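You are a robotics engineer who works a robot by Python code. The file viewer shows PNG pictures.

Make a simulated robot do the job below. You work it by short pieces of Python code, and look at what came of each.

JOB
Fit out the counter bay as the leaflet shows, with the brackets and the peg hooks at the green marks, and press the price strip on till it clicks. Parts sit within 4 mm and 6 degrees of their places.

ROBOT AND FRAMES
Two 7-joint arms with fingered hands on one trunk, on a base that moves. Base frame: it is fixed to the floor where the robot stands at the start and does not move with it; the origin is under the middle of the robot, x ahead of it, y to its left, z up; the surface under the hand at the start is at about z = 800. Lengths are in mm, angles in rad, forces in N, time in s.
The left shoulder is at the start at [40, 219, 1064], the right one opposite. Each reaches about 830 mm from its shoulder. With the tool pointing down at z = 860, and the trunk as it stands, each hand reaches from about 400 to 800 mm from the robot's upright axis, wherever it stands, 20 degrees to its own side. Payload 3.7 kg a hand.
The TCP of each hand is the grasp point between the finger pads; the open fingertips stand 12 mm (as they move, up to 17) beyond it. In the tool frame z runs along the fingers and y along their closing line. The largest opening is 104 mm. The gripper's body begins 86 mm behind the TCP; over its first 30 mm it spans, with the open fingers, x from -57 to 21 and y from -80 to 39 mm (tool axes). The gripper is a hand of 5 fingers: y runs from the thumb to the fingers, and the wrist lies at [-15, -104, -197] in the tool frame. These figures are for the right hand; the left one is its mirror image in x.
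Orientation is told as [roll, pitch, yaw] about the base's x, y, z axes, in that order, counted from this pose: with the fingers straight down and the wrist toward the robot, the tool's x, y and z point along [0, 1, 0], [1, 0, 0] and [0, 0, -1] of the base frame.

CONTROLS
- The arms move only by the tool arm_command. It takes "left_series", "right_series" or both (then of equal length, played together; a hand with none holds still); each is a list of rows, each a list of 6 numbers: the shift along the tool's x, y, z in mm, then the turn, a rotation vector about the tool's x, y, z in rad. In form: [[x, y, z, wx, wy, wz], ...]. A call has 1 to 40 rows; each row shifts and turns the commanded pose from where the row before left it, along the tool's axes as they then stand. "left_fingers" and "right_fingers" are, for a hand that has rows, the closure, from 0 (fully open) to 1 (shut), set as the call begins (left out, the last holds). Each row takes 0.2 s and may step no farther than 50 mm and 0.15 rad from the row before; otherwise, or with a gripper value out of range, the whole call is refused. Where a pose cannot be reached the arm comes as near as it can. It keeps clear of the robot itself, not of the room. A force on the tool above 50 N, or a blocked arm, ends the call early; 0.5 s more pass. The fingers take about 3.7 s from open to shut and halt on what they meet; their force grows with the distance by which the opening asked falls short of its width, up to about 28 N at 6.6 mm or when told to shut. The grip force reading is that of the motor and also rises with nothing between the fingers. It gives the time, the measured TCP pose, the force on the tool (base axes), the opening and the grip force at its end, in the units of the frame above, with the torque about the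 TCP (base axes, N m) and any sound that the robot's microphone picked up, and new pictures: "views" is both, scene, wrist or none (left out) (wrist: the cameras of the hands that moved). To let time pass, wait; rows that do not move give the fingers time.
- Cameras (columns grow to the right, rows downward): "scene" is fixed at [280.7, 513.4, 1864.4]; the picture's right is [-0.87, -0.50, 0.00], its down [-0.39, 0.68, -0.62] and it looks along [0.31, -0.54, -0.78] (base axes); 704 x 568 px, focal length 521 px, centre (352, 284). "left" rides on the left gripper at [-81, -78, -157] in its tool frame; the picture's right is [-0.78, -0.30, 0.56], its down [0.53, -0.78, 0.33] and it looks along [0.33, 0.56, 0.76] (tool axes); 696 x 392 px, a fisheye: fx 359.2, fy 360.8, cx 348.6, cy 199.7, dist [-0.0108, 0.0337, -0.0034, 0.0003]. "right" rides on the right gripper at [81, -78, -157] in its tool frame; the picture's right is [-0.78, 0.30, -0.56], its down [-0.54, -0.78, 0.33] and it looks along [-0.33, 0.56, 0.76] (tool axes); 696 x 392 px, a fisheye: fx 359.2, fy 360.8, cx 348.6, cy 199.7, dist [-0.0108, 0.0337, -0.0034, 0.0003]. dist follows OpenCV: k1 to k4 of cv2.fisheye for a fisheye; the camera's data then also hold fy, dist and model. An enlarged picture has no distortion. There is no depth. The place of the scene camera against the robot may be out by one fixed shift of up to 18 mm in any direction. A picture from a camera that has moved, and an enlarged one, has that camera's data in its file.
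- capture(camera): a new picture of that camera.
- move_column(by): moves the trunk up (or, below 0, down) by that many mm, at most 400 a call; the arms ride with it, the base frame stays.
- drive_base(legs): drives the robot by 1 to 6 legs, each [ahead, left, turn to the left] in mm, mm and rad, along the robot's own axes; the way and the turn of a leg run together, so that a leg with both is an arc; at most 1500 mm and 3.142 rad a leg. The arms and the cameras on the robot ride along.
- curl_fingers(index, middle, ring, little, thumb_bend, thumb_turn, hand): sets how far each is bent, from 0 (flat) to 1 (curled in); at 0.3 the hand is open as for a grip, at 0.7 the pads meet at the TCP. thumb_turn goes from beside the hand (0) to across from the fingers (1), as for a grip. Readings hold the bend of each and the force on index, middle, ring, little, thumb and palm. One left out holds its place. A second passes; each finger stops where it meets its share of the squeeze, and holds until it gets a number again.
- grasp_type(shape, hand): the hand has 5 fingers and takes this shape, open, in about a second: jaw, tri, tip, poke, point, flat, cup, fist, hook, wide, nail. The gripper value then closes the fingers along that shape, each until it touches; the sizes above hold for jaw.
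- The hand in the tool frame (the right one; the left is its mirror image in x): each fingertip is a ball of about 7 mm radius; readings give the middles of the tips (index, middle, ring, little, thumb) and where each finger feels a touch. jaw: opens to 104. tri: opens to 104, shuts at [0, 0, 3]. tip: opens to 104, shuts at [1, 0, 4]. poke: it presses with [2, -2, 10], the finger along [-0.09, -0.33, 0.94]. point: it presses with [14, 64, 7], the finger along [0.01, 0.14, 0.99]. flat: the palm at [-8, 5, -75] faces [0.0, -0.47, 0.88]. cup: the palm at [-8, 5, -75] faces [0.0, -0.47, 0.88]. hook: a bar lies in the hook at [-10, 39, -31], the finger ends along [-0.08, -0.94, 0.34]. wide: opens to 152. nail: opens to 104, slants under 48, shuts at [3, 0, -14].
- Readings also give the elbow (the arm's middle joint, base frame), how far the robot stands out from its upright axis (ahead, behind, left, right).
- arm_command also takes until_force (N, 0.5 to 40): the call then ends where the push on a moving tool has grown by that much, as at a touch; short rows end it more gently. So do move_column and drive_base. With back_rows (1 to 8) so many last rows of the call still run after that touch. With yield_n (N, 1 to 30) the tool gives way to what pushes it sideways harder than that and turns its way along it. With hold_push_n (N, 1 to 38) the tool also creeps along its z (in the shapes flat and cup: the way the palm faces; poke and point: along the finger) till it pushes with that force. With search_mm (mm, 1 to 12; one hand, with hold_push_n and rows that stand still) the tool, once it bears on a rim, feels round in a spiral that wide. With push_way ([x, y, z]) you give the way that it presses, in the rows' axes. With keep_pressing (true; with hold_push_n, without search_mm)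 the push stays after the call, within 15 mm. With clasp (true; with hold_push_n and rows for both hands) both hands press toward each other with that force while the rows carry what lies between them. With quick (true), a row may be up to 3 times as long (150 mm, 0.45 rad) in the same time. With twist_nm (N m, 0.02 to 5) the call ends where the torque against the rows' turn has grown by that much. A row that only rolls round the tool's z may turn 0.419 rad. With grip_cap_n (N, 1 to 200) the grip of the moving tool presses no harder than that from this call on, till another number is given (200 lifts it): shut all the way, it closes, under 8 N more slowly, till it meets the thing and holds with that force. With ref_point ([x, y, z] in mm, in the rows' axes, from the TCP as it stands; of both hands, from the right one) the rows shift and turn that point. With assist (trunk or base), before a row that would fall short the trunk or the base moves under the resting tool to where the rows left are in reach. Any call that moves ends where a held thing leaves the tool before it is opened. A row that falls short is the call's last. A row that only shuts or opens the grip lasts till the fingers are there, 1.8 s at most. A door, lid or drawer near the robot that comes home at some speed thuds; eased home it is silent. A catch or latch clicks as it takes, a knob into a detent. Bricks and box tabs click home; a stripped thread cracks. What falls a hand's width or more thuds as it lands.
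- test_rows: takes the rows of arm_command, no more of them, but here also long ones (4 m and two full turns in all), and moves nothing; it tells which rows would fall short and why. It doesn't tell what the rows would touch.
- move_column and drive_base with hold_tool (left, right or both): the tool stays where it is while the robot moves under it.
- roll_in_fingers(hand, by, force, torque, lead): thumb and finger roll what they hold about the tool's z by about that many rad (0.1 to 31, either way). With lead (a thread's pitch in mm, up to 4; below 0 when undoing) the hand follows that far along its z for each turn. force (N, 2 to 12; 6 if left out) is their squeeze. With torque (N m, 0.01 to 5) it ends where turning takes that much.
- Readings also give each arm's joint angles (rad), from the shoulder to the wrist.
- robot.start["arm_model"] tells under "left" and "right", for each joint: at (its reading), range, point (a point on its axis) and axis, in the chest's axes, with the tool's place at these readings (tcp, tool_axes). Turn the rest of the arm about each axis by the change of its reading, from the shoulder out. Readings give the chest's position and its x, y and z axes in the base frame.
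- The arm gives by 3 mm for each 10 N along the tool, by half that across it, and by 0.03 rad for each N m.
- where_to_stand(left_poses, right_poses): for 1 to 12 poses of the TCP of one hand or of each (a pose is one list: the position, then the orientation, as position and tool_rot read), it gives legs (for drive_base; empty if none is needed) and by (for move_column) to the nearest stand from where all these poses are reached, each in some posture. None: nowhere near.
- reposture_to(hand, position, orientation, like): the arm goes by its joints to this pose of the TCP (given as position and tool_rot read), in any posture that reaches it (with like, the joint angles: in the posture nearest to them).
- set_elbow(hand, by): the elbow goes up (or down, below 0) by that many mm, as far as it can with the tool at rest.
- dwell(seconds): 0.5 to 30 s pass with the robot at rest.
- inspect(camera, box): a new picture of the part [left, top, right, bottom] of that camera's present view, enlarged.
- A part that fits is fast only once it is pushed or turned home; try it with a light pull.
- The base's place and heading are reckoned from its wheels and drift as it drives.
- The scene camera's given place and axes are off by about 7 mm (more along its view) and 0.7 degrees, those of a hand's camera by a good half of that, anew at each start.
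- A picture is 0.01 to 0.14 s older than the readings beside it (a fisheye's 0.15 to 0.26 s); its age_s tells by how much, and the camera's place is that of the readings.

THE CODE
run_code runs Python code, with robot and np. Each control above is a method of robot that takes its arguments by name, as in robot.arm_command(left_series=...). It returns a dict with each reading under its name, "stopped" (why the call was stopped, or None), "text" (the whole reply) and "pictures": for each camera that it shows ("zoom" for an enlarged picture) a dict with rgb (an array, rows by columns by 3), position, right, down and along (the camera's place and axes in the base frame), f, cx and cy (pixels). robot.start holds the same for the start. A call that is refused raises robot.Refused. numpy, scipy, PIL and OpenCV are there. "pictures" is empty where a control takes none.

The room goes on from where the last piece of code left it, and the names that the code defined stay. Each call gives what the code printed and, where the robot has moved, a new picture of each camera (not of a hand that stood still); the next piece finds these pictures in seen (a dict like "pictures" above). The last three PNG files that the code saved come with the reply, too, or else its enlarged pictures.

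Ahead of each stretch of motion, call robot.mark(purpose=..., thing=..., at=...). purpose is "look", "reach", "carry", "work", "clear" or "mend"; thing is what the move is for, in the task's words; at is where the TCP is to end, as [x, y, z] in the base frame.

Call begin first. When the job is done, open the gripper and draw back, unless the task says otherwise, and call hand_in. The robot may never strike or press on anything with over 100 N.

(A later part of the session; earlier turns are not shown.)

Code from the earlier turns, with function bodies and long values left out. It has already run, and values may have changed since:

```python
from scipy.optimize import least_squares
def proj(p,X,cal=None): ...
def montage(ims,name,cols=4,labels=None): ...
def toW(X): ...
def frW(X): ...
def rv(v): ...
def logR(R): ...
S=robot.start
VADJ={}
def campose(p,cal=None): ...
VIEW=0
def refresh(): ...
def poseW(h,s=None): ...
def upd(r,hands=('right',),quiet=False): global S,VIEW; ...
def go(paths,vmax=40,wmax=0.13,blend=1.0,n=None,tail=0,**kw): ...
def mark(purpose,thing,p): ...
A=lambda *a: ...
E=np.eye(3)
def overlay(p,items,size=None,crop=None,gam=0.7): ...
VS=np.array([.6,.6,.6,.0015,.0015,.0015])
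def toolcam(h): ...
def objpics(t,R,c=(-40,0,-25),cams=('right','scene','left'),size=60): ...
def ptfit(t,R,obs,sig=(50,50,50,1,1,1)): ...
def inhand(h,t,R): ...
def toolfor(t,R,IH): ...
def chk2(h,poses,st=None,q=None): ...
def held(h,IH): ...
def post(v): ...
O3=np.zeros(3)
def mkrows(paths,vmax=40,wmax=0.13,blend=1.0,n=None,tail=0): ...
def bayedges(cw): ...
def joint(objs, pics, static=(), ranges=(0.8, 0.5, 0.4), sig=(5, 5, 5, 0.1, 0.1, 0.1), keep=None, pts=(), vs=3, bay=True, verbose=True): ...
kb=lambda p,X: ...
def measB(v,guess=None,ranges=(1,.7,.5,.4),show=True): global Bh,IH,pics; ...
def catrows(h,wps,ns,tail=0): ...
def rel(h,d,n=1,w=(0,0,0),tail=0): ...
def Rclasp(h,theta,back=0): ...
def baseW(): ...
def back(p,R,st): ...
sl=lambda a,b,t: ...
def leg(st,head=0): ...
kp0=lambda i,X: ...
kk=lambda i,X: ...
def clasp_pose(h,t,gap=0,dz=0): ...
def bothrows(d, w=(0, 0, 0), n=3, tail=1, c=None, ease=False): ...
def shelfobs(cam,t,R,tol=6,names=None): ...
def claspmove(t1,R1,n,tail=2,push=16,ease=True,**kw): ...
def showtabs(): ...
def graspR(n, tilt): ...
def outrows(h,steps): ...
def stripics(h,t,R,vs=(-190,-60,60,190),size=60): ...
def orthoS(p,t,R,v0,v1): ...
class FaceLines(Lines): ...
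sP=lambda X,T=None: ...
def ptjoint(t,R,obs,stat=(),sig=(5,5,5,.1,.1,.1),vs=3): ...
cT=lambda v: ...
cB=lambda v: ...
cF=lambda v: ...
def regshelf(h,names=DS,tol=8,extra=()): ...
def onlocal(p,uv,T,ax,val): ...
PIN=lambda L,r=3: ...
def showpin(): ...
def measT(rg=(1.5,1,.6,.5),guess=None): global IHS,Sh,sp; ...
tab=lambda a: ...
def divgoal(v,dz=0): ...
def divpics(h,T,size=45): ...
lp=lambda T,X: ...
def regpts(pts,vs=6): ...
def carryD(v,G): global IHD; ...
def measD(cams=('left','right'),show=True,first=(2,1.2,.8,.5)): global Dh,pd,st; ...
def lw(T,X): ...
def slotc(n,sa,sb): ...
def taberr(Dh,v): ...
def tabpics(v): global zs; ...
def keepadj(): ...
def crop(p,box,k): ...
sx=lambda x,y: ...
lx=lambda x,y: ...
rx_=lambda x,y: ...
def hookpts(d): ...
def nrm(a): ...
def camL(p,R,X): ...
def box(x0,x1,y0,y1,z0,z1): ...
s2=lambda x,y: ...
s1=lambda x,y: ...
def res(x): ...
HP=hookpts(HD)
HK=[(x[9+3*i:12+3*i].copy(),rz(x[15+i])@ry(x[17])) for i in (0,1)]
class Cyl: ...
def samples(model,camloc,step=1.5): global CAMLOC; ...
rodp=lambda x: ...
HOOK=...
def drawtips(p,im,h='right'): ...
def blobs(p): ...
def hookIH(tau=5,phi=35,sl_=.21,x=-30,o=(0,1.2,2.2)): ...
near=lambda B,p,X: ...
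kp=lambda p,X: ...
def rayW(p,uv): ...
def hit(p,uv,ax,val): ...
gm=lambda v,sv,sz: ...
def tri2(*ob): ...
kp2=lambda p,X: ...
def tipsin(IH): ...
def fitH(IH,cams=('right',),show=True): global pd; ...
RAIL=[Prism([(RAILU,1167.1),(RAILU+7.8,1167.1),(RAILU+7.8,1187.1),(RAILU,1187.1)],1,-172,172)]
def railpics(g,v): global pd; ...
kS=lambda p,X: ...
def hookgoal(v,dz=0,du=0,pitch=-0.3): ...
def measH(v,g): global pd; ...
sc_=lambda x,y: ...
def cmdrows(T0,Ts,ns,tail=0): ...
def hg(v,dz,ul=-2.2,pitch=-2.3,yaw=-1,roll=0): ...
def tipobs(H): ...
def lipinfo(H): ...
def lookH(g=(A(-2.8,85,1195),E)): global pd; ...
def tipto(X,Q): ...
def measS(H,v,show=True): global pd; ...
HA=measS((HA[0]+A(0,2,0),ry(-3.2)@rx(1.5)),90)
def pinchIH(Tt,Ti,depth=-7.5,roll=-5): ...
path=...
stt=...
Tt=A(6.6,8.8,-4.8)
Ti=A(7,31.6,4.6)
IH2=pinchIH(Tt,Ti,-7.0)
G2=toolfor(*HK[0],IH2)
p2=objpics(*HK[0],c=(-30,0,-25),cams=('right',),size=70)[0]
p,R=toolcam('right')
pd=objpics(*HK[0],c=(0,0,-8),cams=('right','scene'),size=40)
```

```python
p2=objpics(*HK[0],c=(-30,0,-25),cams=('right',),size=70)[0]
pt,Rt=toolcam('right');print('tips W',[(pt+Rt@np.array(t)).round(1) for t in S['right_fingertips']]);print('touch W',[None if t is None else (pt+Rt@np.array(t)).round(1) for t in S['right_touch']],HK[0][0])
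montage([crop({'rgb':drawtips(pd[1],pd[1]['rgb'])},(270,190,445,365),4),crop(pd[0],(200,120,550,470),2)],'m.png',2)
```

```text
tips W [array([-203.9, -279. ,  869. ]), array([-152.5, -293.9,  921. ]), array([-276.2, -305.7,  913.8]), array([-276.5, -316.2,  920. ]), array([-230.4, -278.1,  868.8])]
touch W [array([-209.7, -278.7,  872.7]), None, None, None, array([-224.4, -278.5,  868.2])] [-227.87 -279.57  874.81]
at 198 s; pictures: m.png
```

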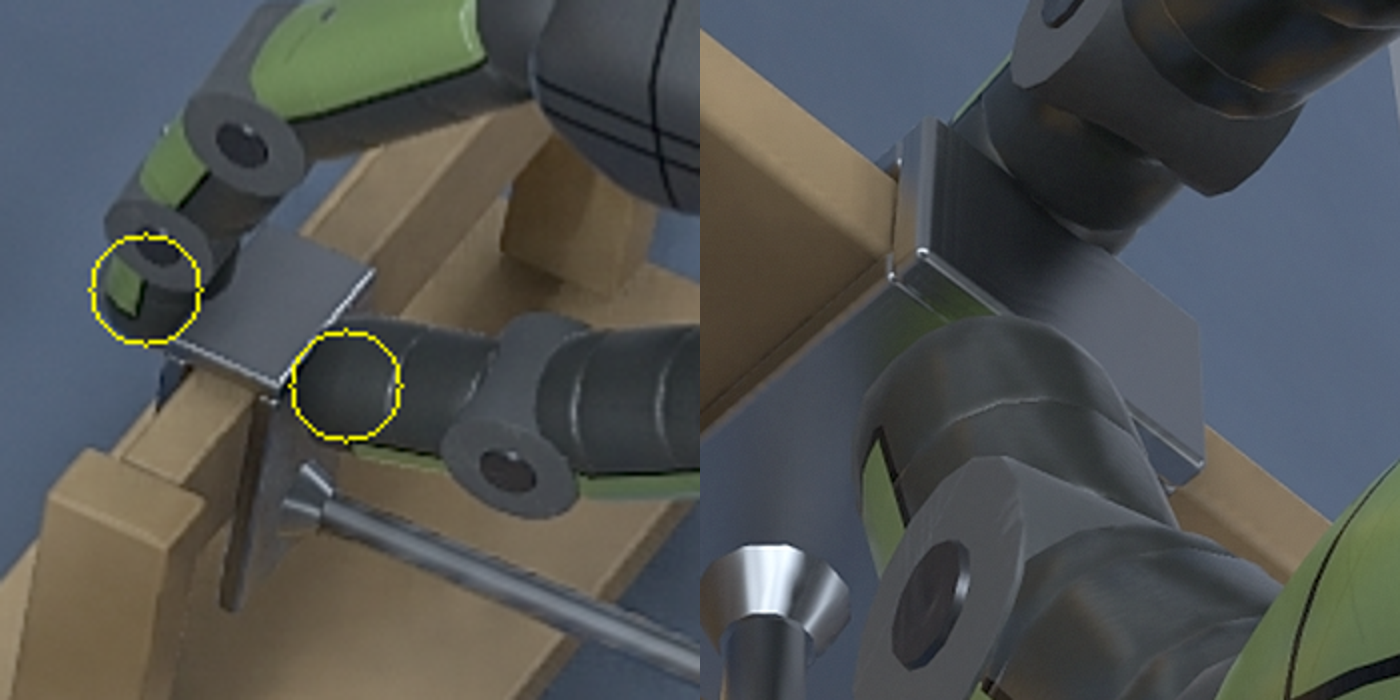

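```python
obs=[(pd[0],HP[n],uv) for n,uv in [('BL',(318,179)),('BR',(452,283)),('FR',(454,354)),('FL',(309,245)),('fL',(115,411)),('fR',(257,506))]]+[(pd[1],HP['tip'],(1256-704,381)),(pd[1],HP['FL'],(270+277/4,190+390/4)),(pd[1],HP['FR'],(270+378/4,190+269/4)),(pd[1],HP['fL'],(270+235/4,190+612/4))]
key=('right',VIEW);v0=VADJ[key].copy()
def res(x):
    VADJ[key]=x[6:];H=(HK[0][0]+x[:3],rv(x[3:6])@HK[0][1]);pt,Rt=toolcam('right')
    r=[(proj(p,lp(H,X))-np.array(uv))/(3 if p['cam']=='right' else 1) for p,X,uv in obs]
    for i,uv in ((0,(157,283)),(4,(352,380))): r.append((proj(pd[1],frW(pt+Rt@np.array(S['right_fingertips'][i])))-(np.array(uv)/4+(270,190)))/2)
    for i,x0 in ((0,13.9),(4,0.3)): r.append([(((pt+Rt@np.array(S['right_touch'][i]))-H[0])@H[1][:,0]-x0)/.7])
    return np.concatenate(r+[x[:6]/A(.5,1,.4,.02,.05,.02),(x[6:]-v0)/(VS*[5,5,5,1.5,1.5,1.5])])
s=least_squares(res,np.r_[np.zeros(6),v0],x_scale=np.tile([1,1,1,.005,.005,.005],2));res(s.x)
HB=(HK[0][0]+s.x[:3],rv(s.x[3:6])@HK[0][1]);lipinfo(HB);IHB=inhand('right',*HB);tipsin(IHB);print(s.fun.round(1))
```

```text
H [-226.94 -279.15  874.93] [-0.56 -0.28 -0.5 ]
 lip inner L,R [-214.85 -267.63  856.88] [-215.05 -291.23  857.11] plate inner bottom L,R [-224.26 -267.73  838.83] [-224.46 -291.32  839.06]
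tips [[20.9, 1.3, -3.5], [72.7, -13.6, 48.1], [-5.6, 2.0, -3.6]] touch [[15.1, 1.5, 0.2], None, None, None, [0.5, 1.6, -4.2]] [0.47, 0.0, 1.0, 1.0, 0.85, 1.0]
[-0.6 -0.3 -0.6  0.3 -0.5  0.5  0.4  0.4  1.1 -0.4  0.3 -0.7 -0.8 -0.5  0.9 -0.2  0.6  0.8  0.1  0.4  0.4  0.4  1.   0.3  1.8  0.2  1.9  0.4  0.3 -0.5  0.8
 -0.2  0.3 -0.2 -1.   0.2  0.1  0. ]
at 198 s; pictures: none, as the robot has not moved
```

```python
upd(robot.curl_fingers(index=0.445,thumb_bend=0.765,hand='right'),['right'])
keepadj()
upd(robot.arm_command(right_series=rel('right',(2.5,-1.3,-3.0),2),grip_cap_n=22),['right'])
upd(robot.curl_fingers(index=0.54,thumb_bend=0.818,hand='right'),['right'])
tipsin(IH2);keepadj()
pd=objpics(*HK[0],c=(0,0,-8),cams=('right','scene'),size=40)
pt,Rt=toolcam('right');print('tips W',[(pt+Rt@np.array(t)).round(1) for t in S['right_fingertips']]);print('touch W',[None if t is None else (pt+Rt@np.array(t)).round(1) for t in S['right_touch']])
montage([drawtips(p,overlay(p,[(HOOK,*HB)])) for p in pd]+[crop({'rgb':drawtips(pd[1],pd[1]['rgb'])},(270,190,445,365),4)],'m.png',2)
```

```text
t 198.8 stopped: None []
  right W [-245.11 -285.99  860.47] rpy [ -5.55 -25.2    0.7 ] F [0.06 0.41 1.  ] T [0.02 0.   0.01] w 27.8 grip 1.1 [0.0, 0.1, 0.1, 0.0, 0.9, 0.0] q [ 0.94  1.2  -1.75  2.11 -0.36 -1.02  1.78]
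t 199.6 stopped: None ["right joints allow a turn about the tool's z of: [1.92, -1.222]"]
  right W [-241.28 -288.81  856.87] rpy [ -5.55 -25.2    0.7 ] F [-0.41  0.06 -0.3 ] T [-0.04  0.01  0.02] w 23.0 grip 0.0 [0.0, 0.0, 0.0, 0.1, 0.0, 0.1] q [ 0.94  1.19 -1.75  2.1  -0.36 -1.02  1.79]
t 200.7 stopped: None []
  right W [-242.29 -287.48  856.57] rpy [ -5.55 -25.09   0.64] F [-2.78  0.76  0.  ] T [-0.02  0.06  0.02] w 9.4 grip 10.5 [9.6, 0.1, 0.0, 0.1, 11.6, 0.1] q [ 0.94  1.19 -1.75  2.1  -0.36 -1.01  1.79]
tips [[19.6, -1.0, -5.9], [78.4, -14.2, 44.3], [-4.4, -0.8, -7.6]] touch [[16.1, -0.9, -2.3], None, None, None, [-0.0, -1.1, -8.0]] [0.51, 0.0, 1.0, 1.0, 0.8, 1.0]
tips W [array([-206.2, -280.2,  869.8]), array([-149.7, -293.8,  922.5]), array([-273.5, -305.4,  915.5]), array([-273.8, -315.9,  921.7]), array([-230.2, -279.7,  867.1])]
touch W [array([-209.9, -280.1,  873.2]), None, None, None, array([-225.8, -280.1,  866.8])]
at 201 s; pictures: scene, right, m.png
```

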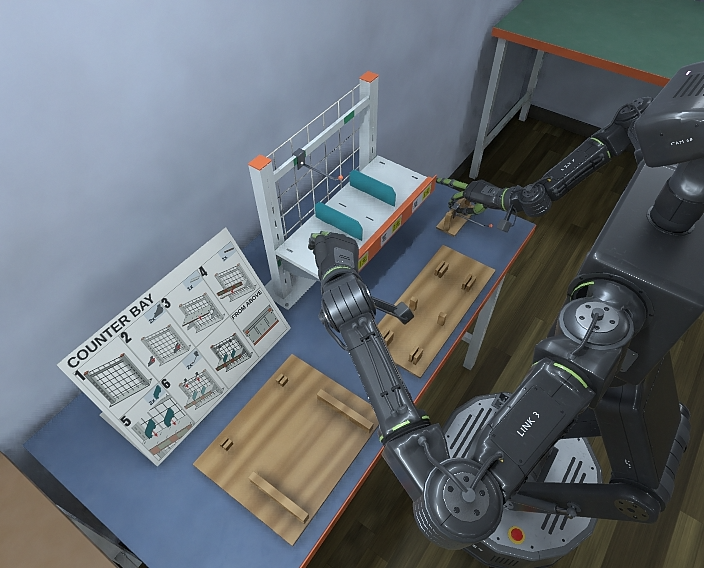

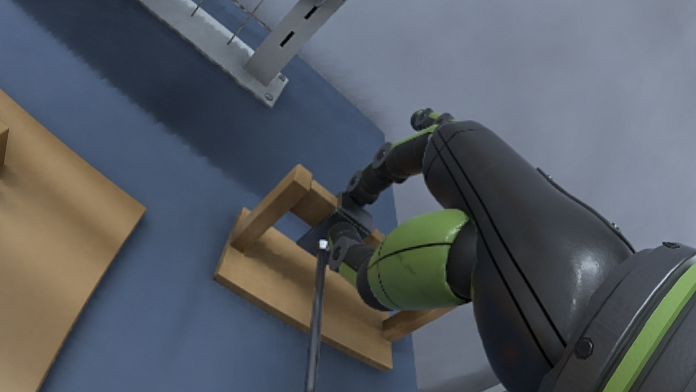

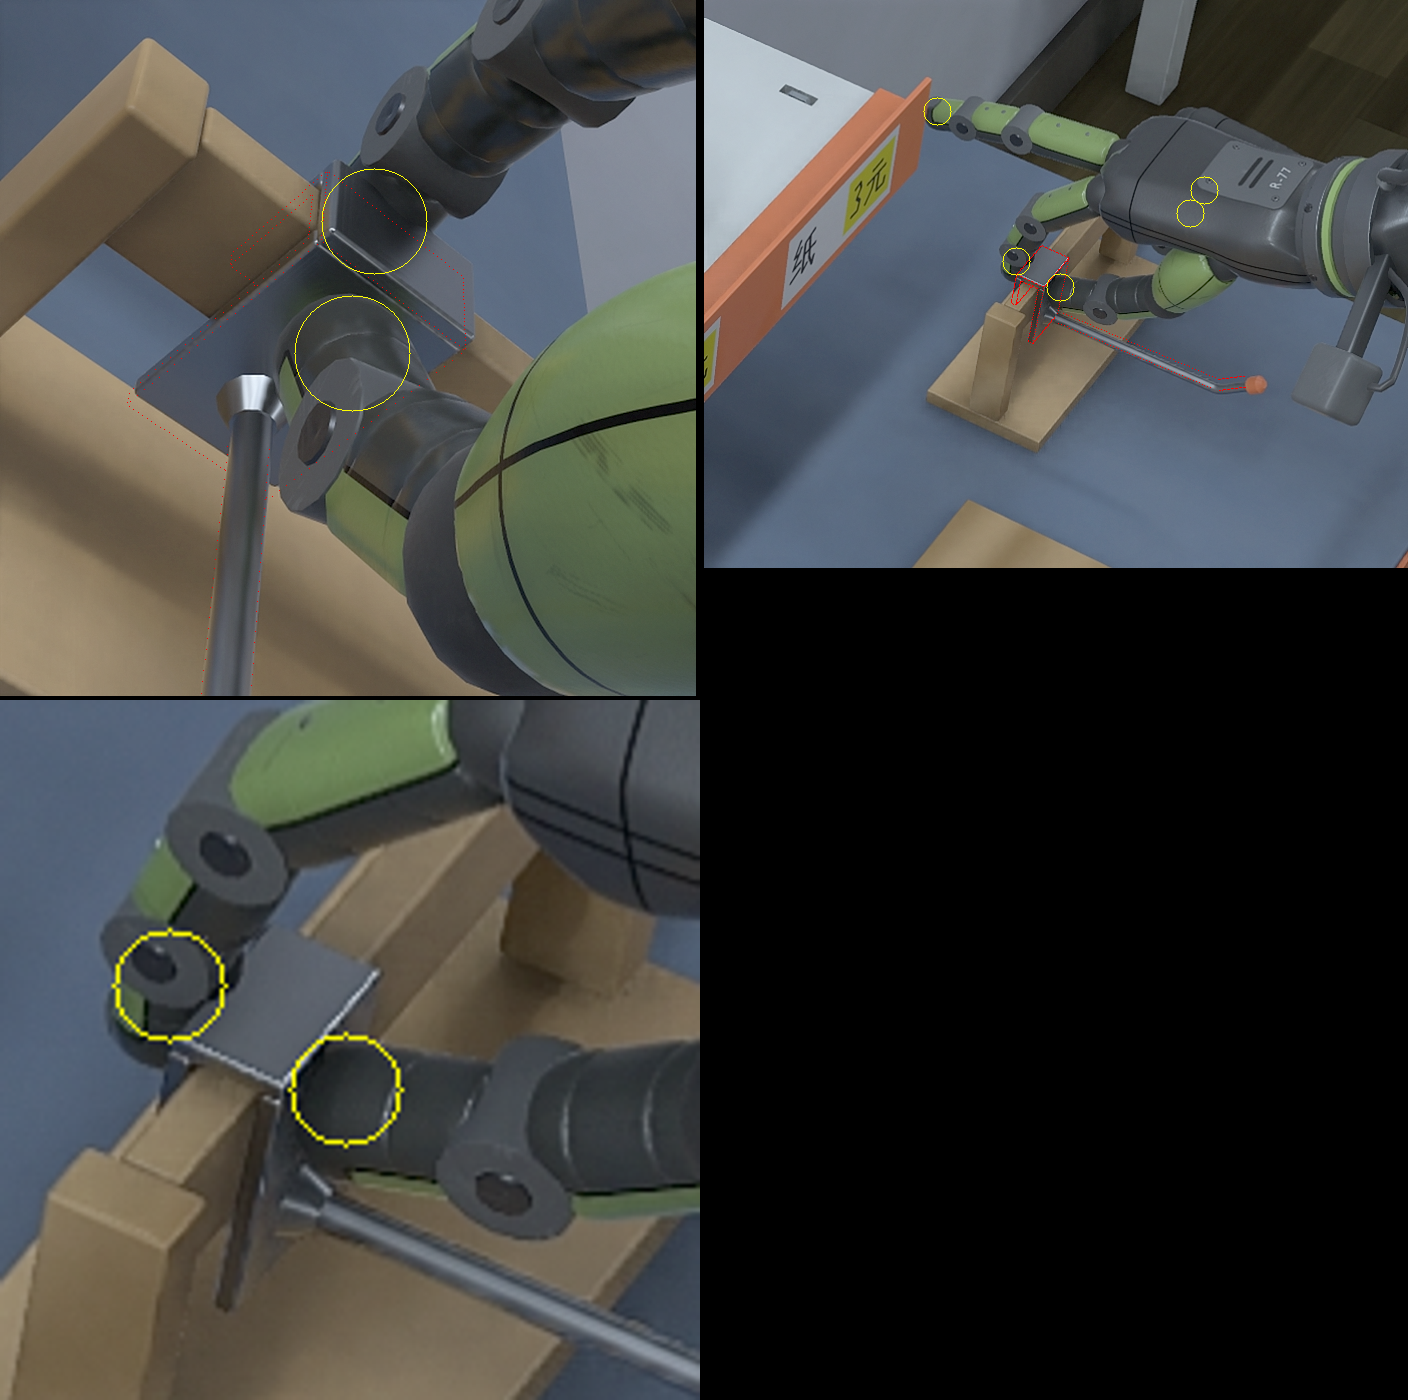

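```python
mark('carry','second peg hook',toolfor(*hookgoal(-90),IH2)[0])
p,R=toolcam('right')
upd(robot.arm_command(right_series=catrows('right',[(p+A(-1.5,0,1.5),R),(p+A(-1.8,0,23),R)],[1,4]),until_force=6),['right'])
tipsin(IH2);keepadj();g=held('right',IH2)
pd=objpics(*g,c=(0,0,-8),cams=('right','scene'),size=40)
montage([drawtips(p,overlay(p,[(HOOK,*g)])) for p in pd],'m.png',2)
```

```text
t 202.3 stopped: None ["right joints allow a turn about the tool's z of: [1.745, -1.047]"]
  right W [-244.47 -287.73  879.57] rpy [ -5.55 -25.09   0.64] F [-1.04  0.41 -0.9 ] T [-0.03 -0.    0.03] w 9.4 grip 11.2 [10.5, 0.0, 0.1, 0.0, 11.3, 0.0] q [ 0.97  1.23 -1.72  2.16 -0.3  -1.02  1.74]
tips [[21.0, -0.7, -5.7], [78.4, -14.2, 44.3], [-3.6, -0.4, -6.5]] touch [[15.9, 0.2, -2.0], None, None, None, [1.5, -1.3, -6.6]] [0.5, 0.0, 1.0, 1.0, 0.82, 1.0]
at 202 s; pictures: scene, right, m.png
```

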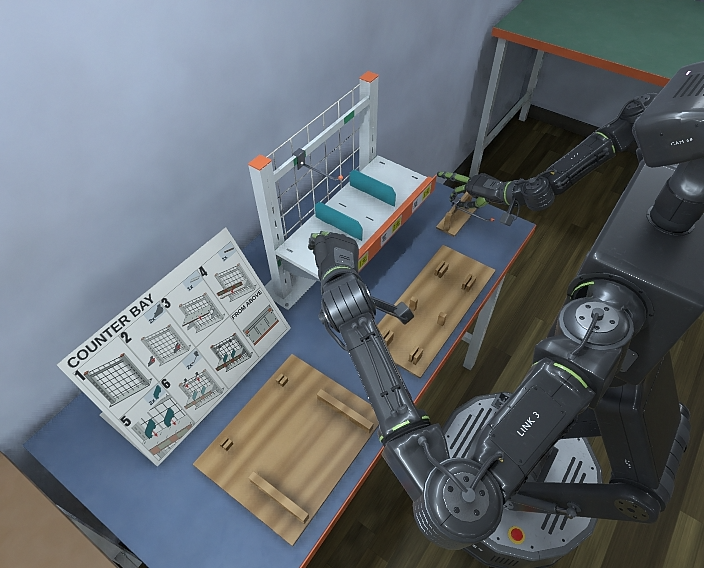

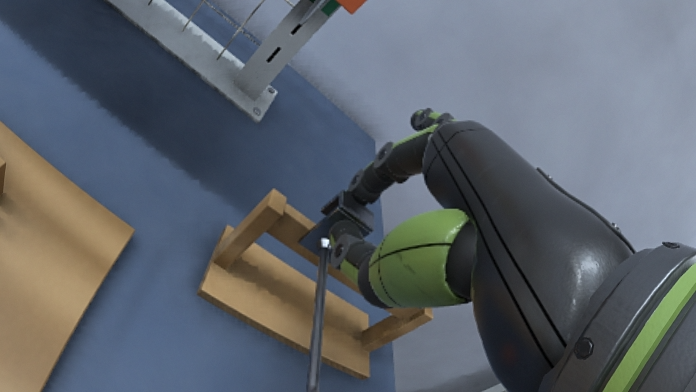

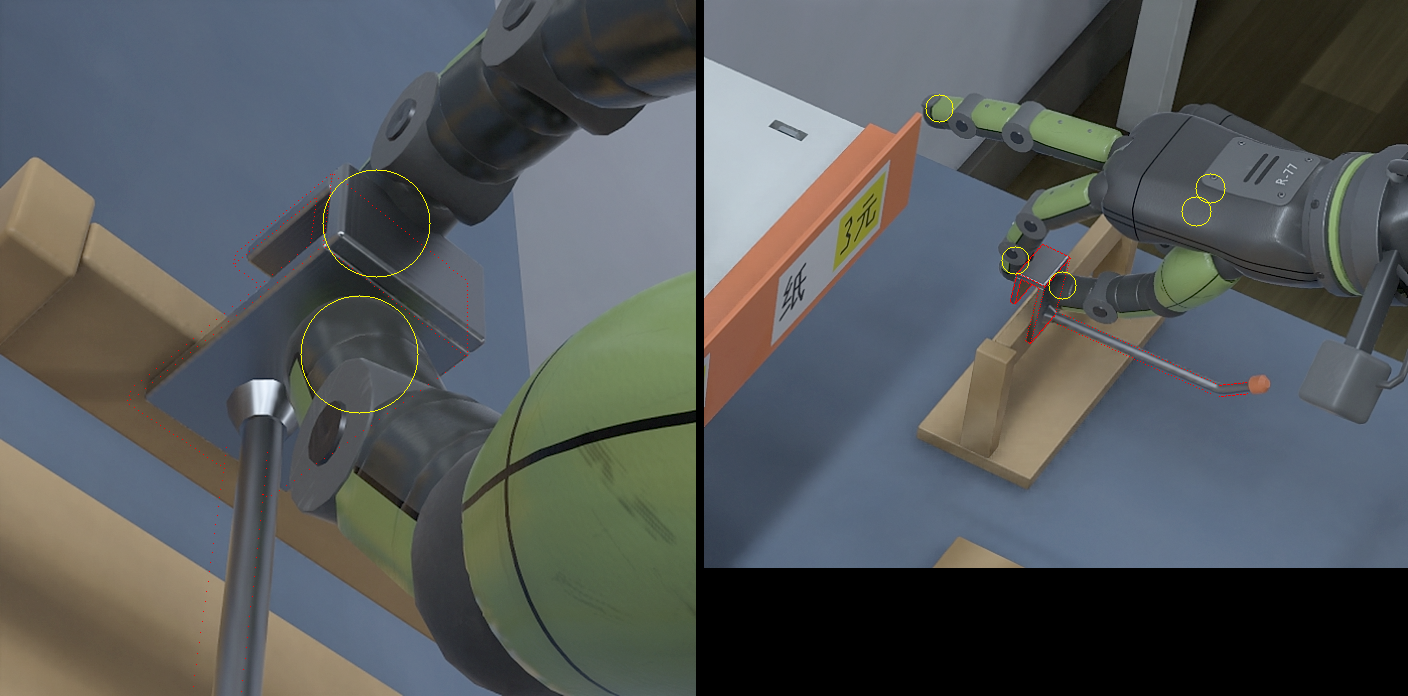

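```python
obs=[(pd[0],HP[n],uv) for n,uv in [('BL',(346,164)),('BR',(485,269)),('FR',(486,342)),('FL',(339,232)),('fL',(144,397)),('fR',(288,491)),('bL',(247,254))]]+[(pd[1],HP['tip'],(1259-704,384))]
Hc=ptfit(*g,obs,sig=(1,1,1,.05,.05,.05));IHS=inhand('right',*Hc);lipinfo(Hc);tipsin(IHS)
HV=toolfor(*hookgoal(-91,29,-10),IHS);p,R=toolcam('right')
path=[(p+A(-6,-3,70),R),(A(-212,-292,1115),R),(A(-130,-195,1203),sl(R,HV[1],.6)),(HV[0]+A(-35,-4,8),HV[1]),HV]
chk2('right',path)
t_=robot.test_rows(**mkrows({'right':path},42,.13,.9))['text'];print(t_[:60]);assert t_.startswith('every row')
go({'right':path},vmax=42,wmax=0.13,blend=0.9,tail=2)
tipsin(IHS)
keepadj();VADJ[('right',VIEW)]=VADJ[('right',96)].copy();g=held('right',IHS)
pd=objpics(*g,c=(3,0,-22),cams=('right','left','scene'),size=42)+objpics(O3,E,c=(0,60,1180),cams=('right',),size=60)
montage([overlay(p,[(HOOK,*g),(HOOK,*HA),(bayedges(O3+A(-300,0,1200)),O3,E)]) for p in pd],'m.png',2)
```

```text
pt res [-0.2 -2.6 -0.8  0.1 -1.   1.9 -1.2  0.9  0.7  0.3  0.1  1.4  3.6 -8.8 -0.2 -2.2]
H [-228.32 -278.98  900.98] [-1.29 -1.94 -0.81]
 lip inner L,R [-215.65 -267.76  883.14] [-216.   -291.36  883.67] plate inner bottom L,R [-224.54 -268.04  864.83] [-224.89 -291.63  865.36]
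tips [[21.0, -0.4, -8.1], [77.8, -14.8, 42.2], [-3.7, -0.2, -9.3]] touch [[15.7, 0.4, -4.6], None, None, None, [1.5, -1.1, -9.3]] [0.5, 0.0, 1.0, 1.0, 0.82, 1.0]
[-245. -289.  954.] [ 0.91  1.34 -1.43  2.32 -0.05 -1.03  1.5 ] err 0.0 0.000 margin 0.19 elbow [-585. -517. 1174.] wrist [-424. -288. 1089.]
[-212. -292. 1115.] [ 1.28  1.35 -1.16  2.33  0.64 -1.18  1.08] err 0.0 0.000 margin 0.18 elbow [-572. -518. 1210.] wrist [-390. -291. 1250.]
[-130. -195. 1203.] [ 1.62  0.86 -1.24  1.98  0.78 -1.43  1.03] err 0.0 0.000 margin 0.53 elbow [-437. -441. 1245.] wrist [-306. -197. 1341.]
[ -59. -102. 1209.] [ 1.7   0.51 -1.35  1.6   0.74 -1.37  1.05] err 0.0 0.000 margin 0.63 elbow [-373. -351. 1268.] wrist [-233. -106. 1349.]
[ -24.  -98. 1201.] [ 1.68  0.44 -1.36  1.44  0.73 -1.29  1.  ] err 0.0 0.000 margin 0.72 elbow [-364. -331. 1264.] wrist [-198. -102. 1341.]
every row is in reach
right fingertips at the last pose, as 
t 206.6 stopped: None ["right joints allow a turn about the tool's z of: [1.571, -1.745]"]
  right W [ -29.94 -101.66 1198.62] rpy [ -4.11 -24.     1.04] F [-0.08 -0.21  0.  ] T [-0.01  0.01  0.01] w 9.4 grip 10.8 [10.5, 0.0, 0.1, 0.0, 10.3, 0.1] q [ 1.7   0.47 -1.4   1.5   0.73 -1.29  1.04]
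   err [-6.44 -3.81 -2.6 ] [-0.14 -0.61  0.04]
tips [[21.0, -0.4, -8.1], [77.8, -14.8, 42.2], [-3.7, -0.2, -9.3]] touch [[15.0, -0.3, -4.1], None, None, None, [1.0, -0.7, -8.7]] [0.5, 0.0, 1.0, 1.0, 0.83, 1.0]
at 207 s; pictures: scene, right, m.png
```

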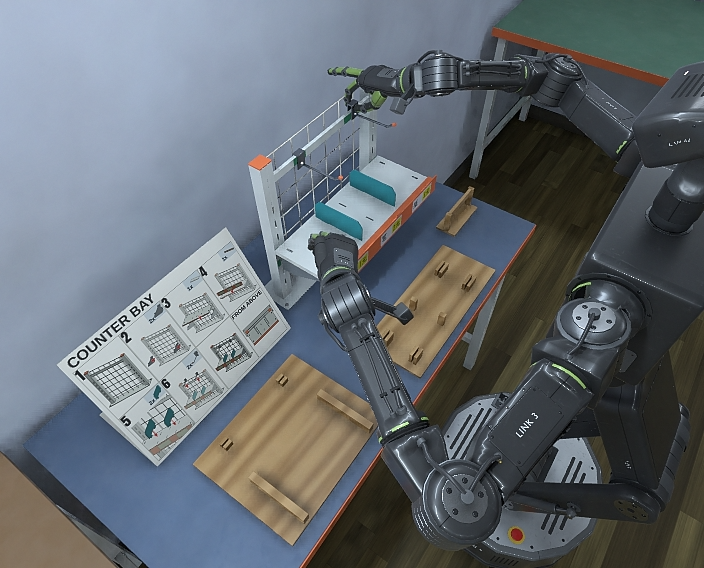

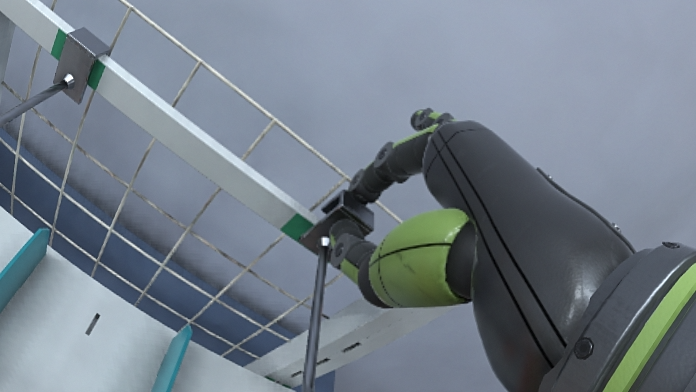

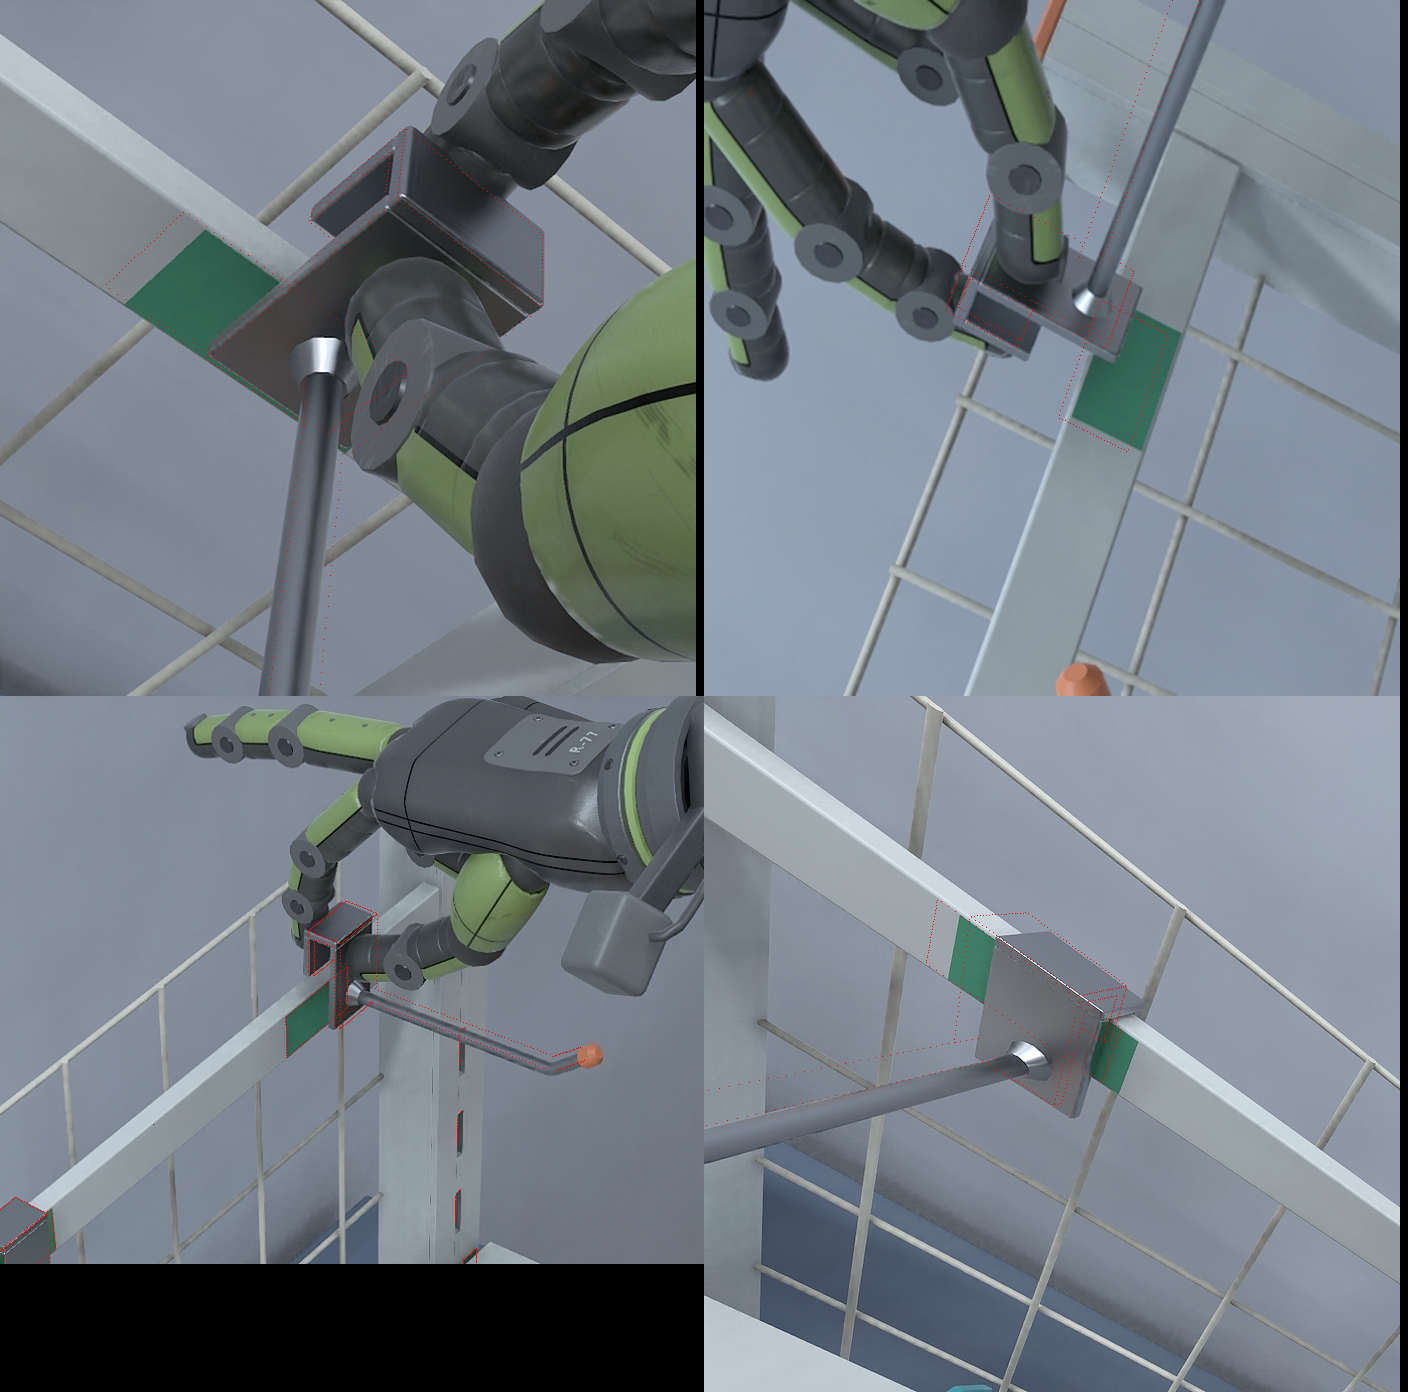

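```python
pr=objpics(O3,E,c=(0,90,1178),cams=('left',),size=45)+objpics(O3,E,c=(0,-190,1080),cams=('right',),size=45)
stt=[(gm(-90,1,1),pd[0],(207,229)),(gm(-90,1,-1),pd[0],(124,304)),(gm(-90,-1,-1),pd[0],(346,453)),(gm(90,1,1),pd[3],(255,219)),(gm(90,1,-1),pd[3],(244,283)),(gm(90,-1,1),pd[3],(434,345)),(gm(90,-1,-1),pd[3],(419,398)),(gm(-90,-1,-1),pd[1],(477,333)),(gm(-90,1,-1),pd[1],(437,451)),(gm(-90,1,1),pd[1],(368,417))]
stt=[(X,p_,np.array(uv)) for X,p_,uv in stt]
obs=[(pd[0],HP[n],uv) for n,uv in [('BL',(408,127)),('BR',(545,231)),('FR',(544,305)),('FL',(399,194)),('fL',(208,357))]]+[(pd[1],HP[n],uv) for n,uv in [('FL',(265,282)),('fL',(410,361)),('fR',(438,289)),('bL',(322,360))]]+[(pd[2],HP['tip'],(590,360)),(pd[2],HP['FL'],(334,251)),(pd[2],HP['fL'],(335,333))]
H5=ptjoint(*g,obs,stt);lipinfo(H5)
H5=joint([(HOOK,*H5)],pd+pr,pts=stt,bay=True,ranges=(1,.5,.4,.3),sig=(2,2,2,.03,.01,.01),keep=kS)[0];lipinfo(H5)
montage([overlay(p,[(HOOK,*H5),(HOOK,*HA),(RAIL,O3,E),(bayedges(toW(campose(p)[0])),O3,E)]) for p in pd],'m.png',2)
IHS=inhand('right',*H5);tipsin(IHS)
for nm,o in [('DIP',((pd[0],(461,84)),(pd[1],(221,316)),(pd[2],(297,212)))),('PIP',((pd[1],(123,253)),(pd[2],(307,164))))]:
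    X=tri2(*o);print(nm,X,(X-H5[0])@H5[1])
print('wire',hit(pd[0],(422,74),2,1211.7))
```

```text
pt res 9.6
H [ -15.81  -88.77 1217.8 ] [ 0.06 -1.85  0.55]
 lip inner L,R [  -3.45  -76.83 1200.2 ] [  -3.22 -100.43 1200.18] plate inner bottom L,R [ -12.36  -76.9  1181.9 ] [ -12.13 -100.5  1181.88]
obj [ -15.77  -88.66 1218.01] [ 0.18 -1.34  0.31] moved [0.03 0.11 0.21] [ 0.12  0.51 -0.23]
   [(('left', 107), array([-2.41,  0.11,  2.42]), array([-0.2 , -0.17,  0.13])), (('right', 107), array([-2.13, -3.87, -1.15]), array([ 0.37, -0.05, -0.17]))]
   [('r', 0, 125, 0.86), ('r', -1, 31, 1.11), ('l', 0, 124, 0.53), ('l', -1, 45, 0.22), ('s', 0, 130, 0.86), ('r', -1, 36, 0.23), ('l', -1, 41, 0.22), ('r', 0, 17, 1.23), ('r', -1, 44, 0.19)]
H [ -15.77  -88.66 1218.01] [ 0.18 -1.34  0.31]
 lip inner L,R [  -3.52  -76.74 1200.33] [  -3.39 -100.34 1200.25] plate inner bottom L,R [ -12.6   -76.73 1182.11] [ -12.47 -100.33 1182.04]
tips [[20.2, -0.2, -8.3], [77.3, -14.2, 41.9], [-4.4, 0.0, -9.4]] touch [[14.2, -0.0, -4.2], None, None, None, [0.2, -0.5, -8.8]] [0.5, 0.0, 1.0, 1.0, 0.83, 1.0]
DIP [   2.69  -79.65 1225.05] [18.67  8.93  6.58]
PIP [  -4.6   -76.55 1248.85] [11.96 12.14 30.53]
wire [  25.55  -83.45 1211.7 ]
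at 207 s; pictures: m.png
```

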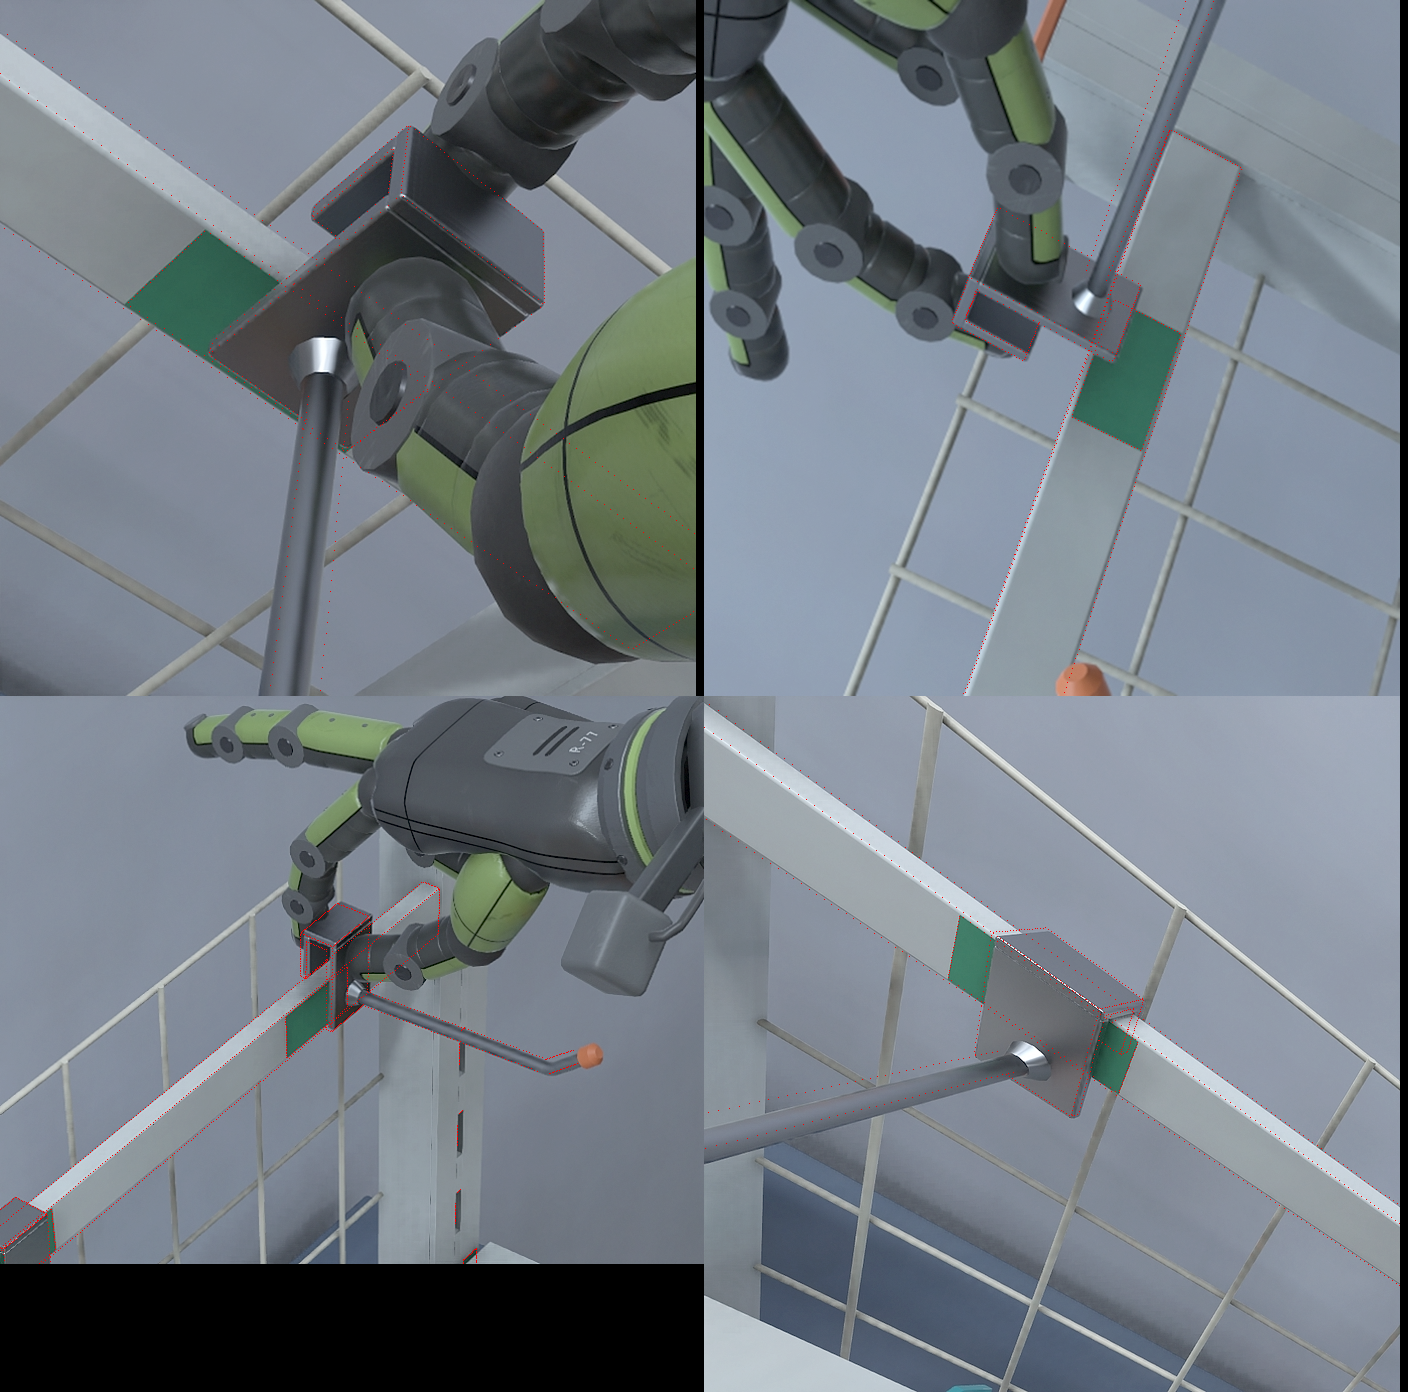

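```python
import inspect
print(poseW('right'))
print(H5)
```

```text
(array([ -29.94, -101.66, 1198.62]), array([[ 0.01,  0.91,  0.41],
       [ 1.  ,  0.02, -0.06],
       [-0.07,  0.41, -0.91]]))
(array([ -15.77,  -88.66, 1218.01]), array([[ 1.  , -0.01, -0.02],
       [ 0.01,  1.  , -0.  ],
       [ 0.02,  0.  ,  1.  ]]))
at 207 s; pictures: none, as the robot has not moved
```

```python
print(toolcam('right'))
keepadj()
H=measH(-90,held('right',IHS));lipinfo(H);tipsin(IHS)
```

```text
(array([ -27.63,  -95.35, 1200.51]), array([[ 0.01,  0.91,  0.41],
       [ 1.  ,  0.02, -0.06],
       [-0.07,  0.41, -0.91]]))
guess [ -13.15  -91.   1216.37]
obj [ -13.25  -90.77 1216.36] [ 0.46 -1.32  0.2 ] moved [-0.1   0.23 -0.01] [ 0.18 -0.03  0.16]
   [(('left', 107), array([-0.21,  1.61,  4.07]), array([-0.05, -0.08, -0.31])), (('right', 107), array([-1.99, -3.84,  2.79]), array([0.17, 0.06, 0.03]))]
   [('r', 0, 114, 0.79), ('r', -1, 26, 0.9), ('l', 0, 103, 0.47), ('l', -1, 30, 0.76), ('s', 0, 90, 0.53), ('r', 0, 68, 0.58), ('r', -1, 25, 0.48), ('r', -1, 22, 0.37), ('l', -1, 27, 0.22)]
H [ -13.25  -90.77 1216.36] [ 0.46 -1.32  0.2 ]
 lip inner L,R [  -0.99  -78.78 1198.73] [  -0.9  -102.38 1198.55] plate inner bottom L,R [ -10.07  -78.67 1180.52] [  -9.98 -102.27 1180.33]
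tips [[20.2, -0.2, -8.3], [77.3, -14.2, 41.9], [-4.4, 0.0, -9.4]] touch [[14.2, -0.0, -4.2], None, None, None, [0.2, -0.5, -8.8]] [0.5, 0.0, 1.0, 1.0, 0.83, 1.0]
at 207 s; pictures: m.png
```

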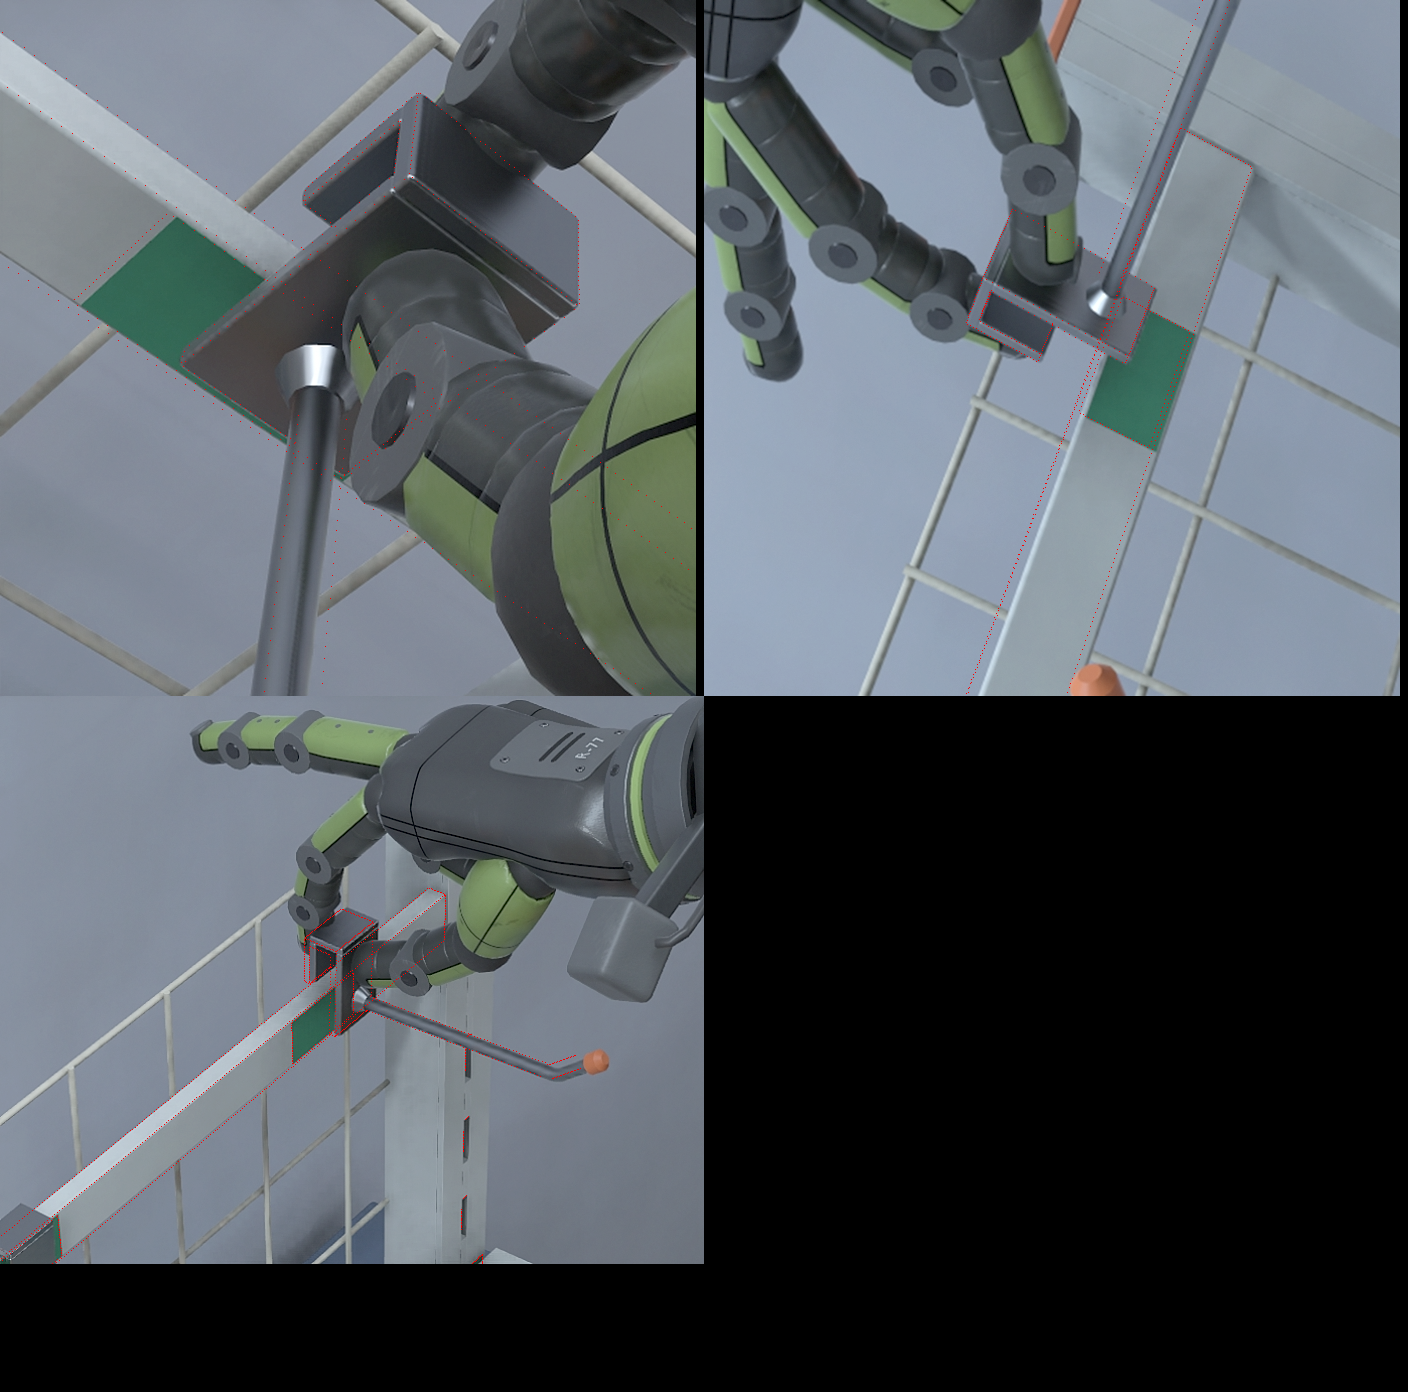

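```python
def keepadj():
    refresh()
    for h in ('left','right'):
        if (h,VIEW) in VADJ: continue
        k=max(v for c,v in VADJ if c==h and v<VIEW);VADJ[(h,VIEW)]=VADJ[(h,k)].copy()
def r_(x):
    VADJ[('right',107)]=x;h=held('right',IHS)
    return np.r_[h[0]-H5[0],logR(h[1]@H5[1].T)*200]
s_=least_squares(r_,VADJ[('right',107)].copy());r_(s_.x);print(s_.x[:3],np.degrees(s_.x[3:]),toolcam('right')[0])
print([ (p['cam'],p['rgb'].shape) for p in pd])
print('right proj',proj(pd[0],gm(-90,1,1)),proj(pd[0],gm(-90,1,-1)))
print('left proj',proj(pd[1],gm(-90,1,1))+[704,0],proj(pd[1],gm(-90,1,-1))+[704,0],proj(pd[1],gm(-90,-1,-1))+[704,0])
H=measH(-90,held('right',IHS));lipinfo(H)
```

```text
[-2.13 -3.87 -1.15] [ 0.37 -0.05 -0.17] [ -27.63  -95.35 1200.51]
[('right', (696, 696, 3)), ('left', (696, 696, 3)), ('scene', (568, 704, 3)), ('right', (696, 696, 3))]
right proj [178.35 217.34] [ 83.79 304.44]
left proj [1078.94  412.82] [1148.76  447.94] [1189.78  331.38]
guess [ -16.13  -88.59 1218.92]
obj [ -17.65  -88.33 1219.81] [ 0.93 -1.55  0.81] moved [-1.52  0.25  0.88] [ 0.85 -0.28  0.64]
   [(('left', 107), array([-0.92,  2.11,  0.36]), array([ 0.02, -0.13, -0.19])), (('right', 107), array([-2.08, -4.77, -2.37]), array([ 0.19,  0.13, -0.04]))]
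   [('r', 0, 114, 1.17), ('r', -1, 32, 0.23), ('l', 0, 66, 0.42), ('l', -1, 24, 0.5), ('s', 0, 122, 0.37), ('r', 0, 84, 0.79), ('r', -1, 37, 0.25), ('r', -1, 36, 0.24), ('l', -1, 36, 0.34)]
H [ -17.65  -88.33 1219.81] [ 0.93 -1.55  0.81]
 lip inner L,R [  -5.45  -76.07 1202.33] [  -5.1   -99.66 1201.94] plate inner bottom L,R [ -14.46  -75.9  1184.08] [ -14.11  -99.5  1183.7 ]
at 207 s; pictures: m.png
```

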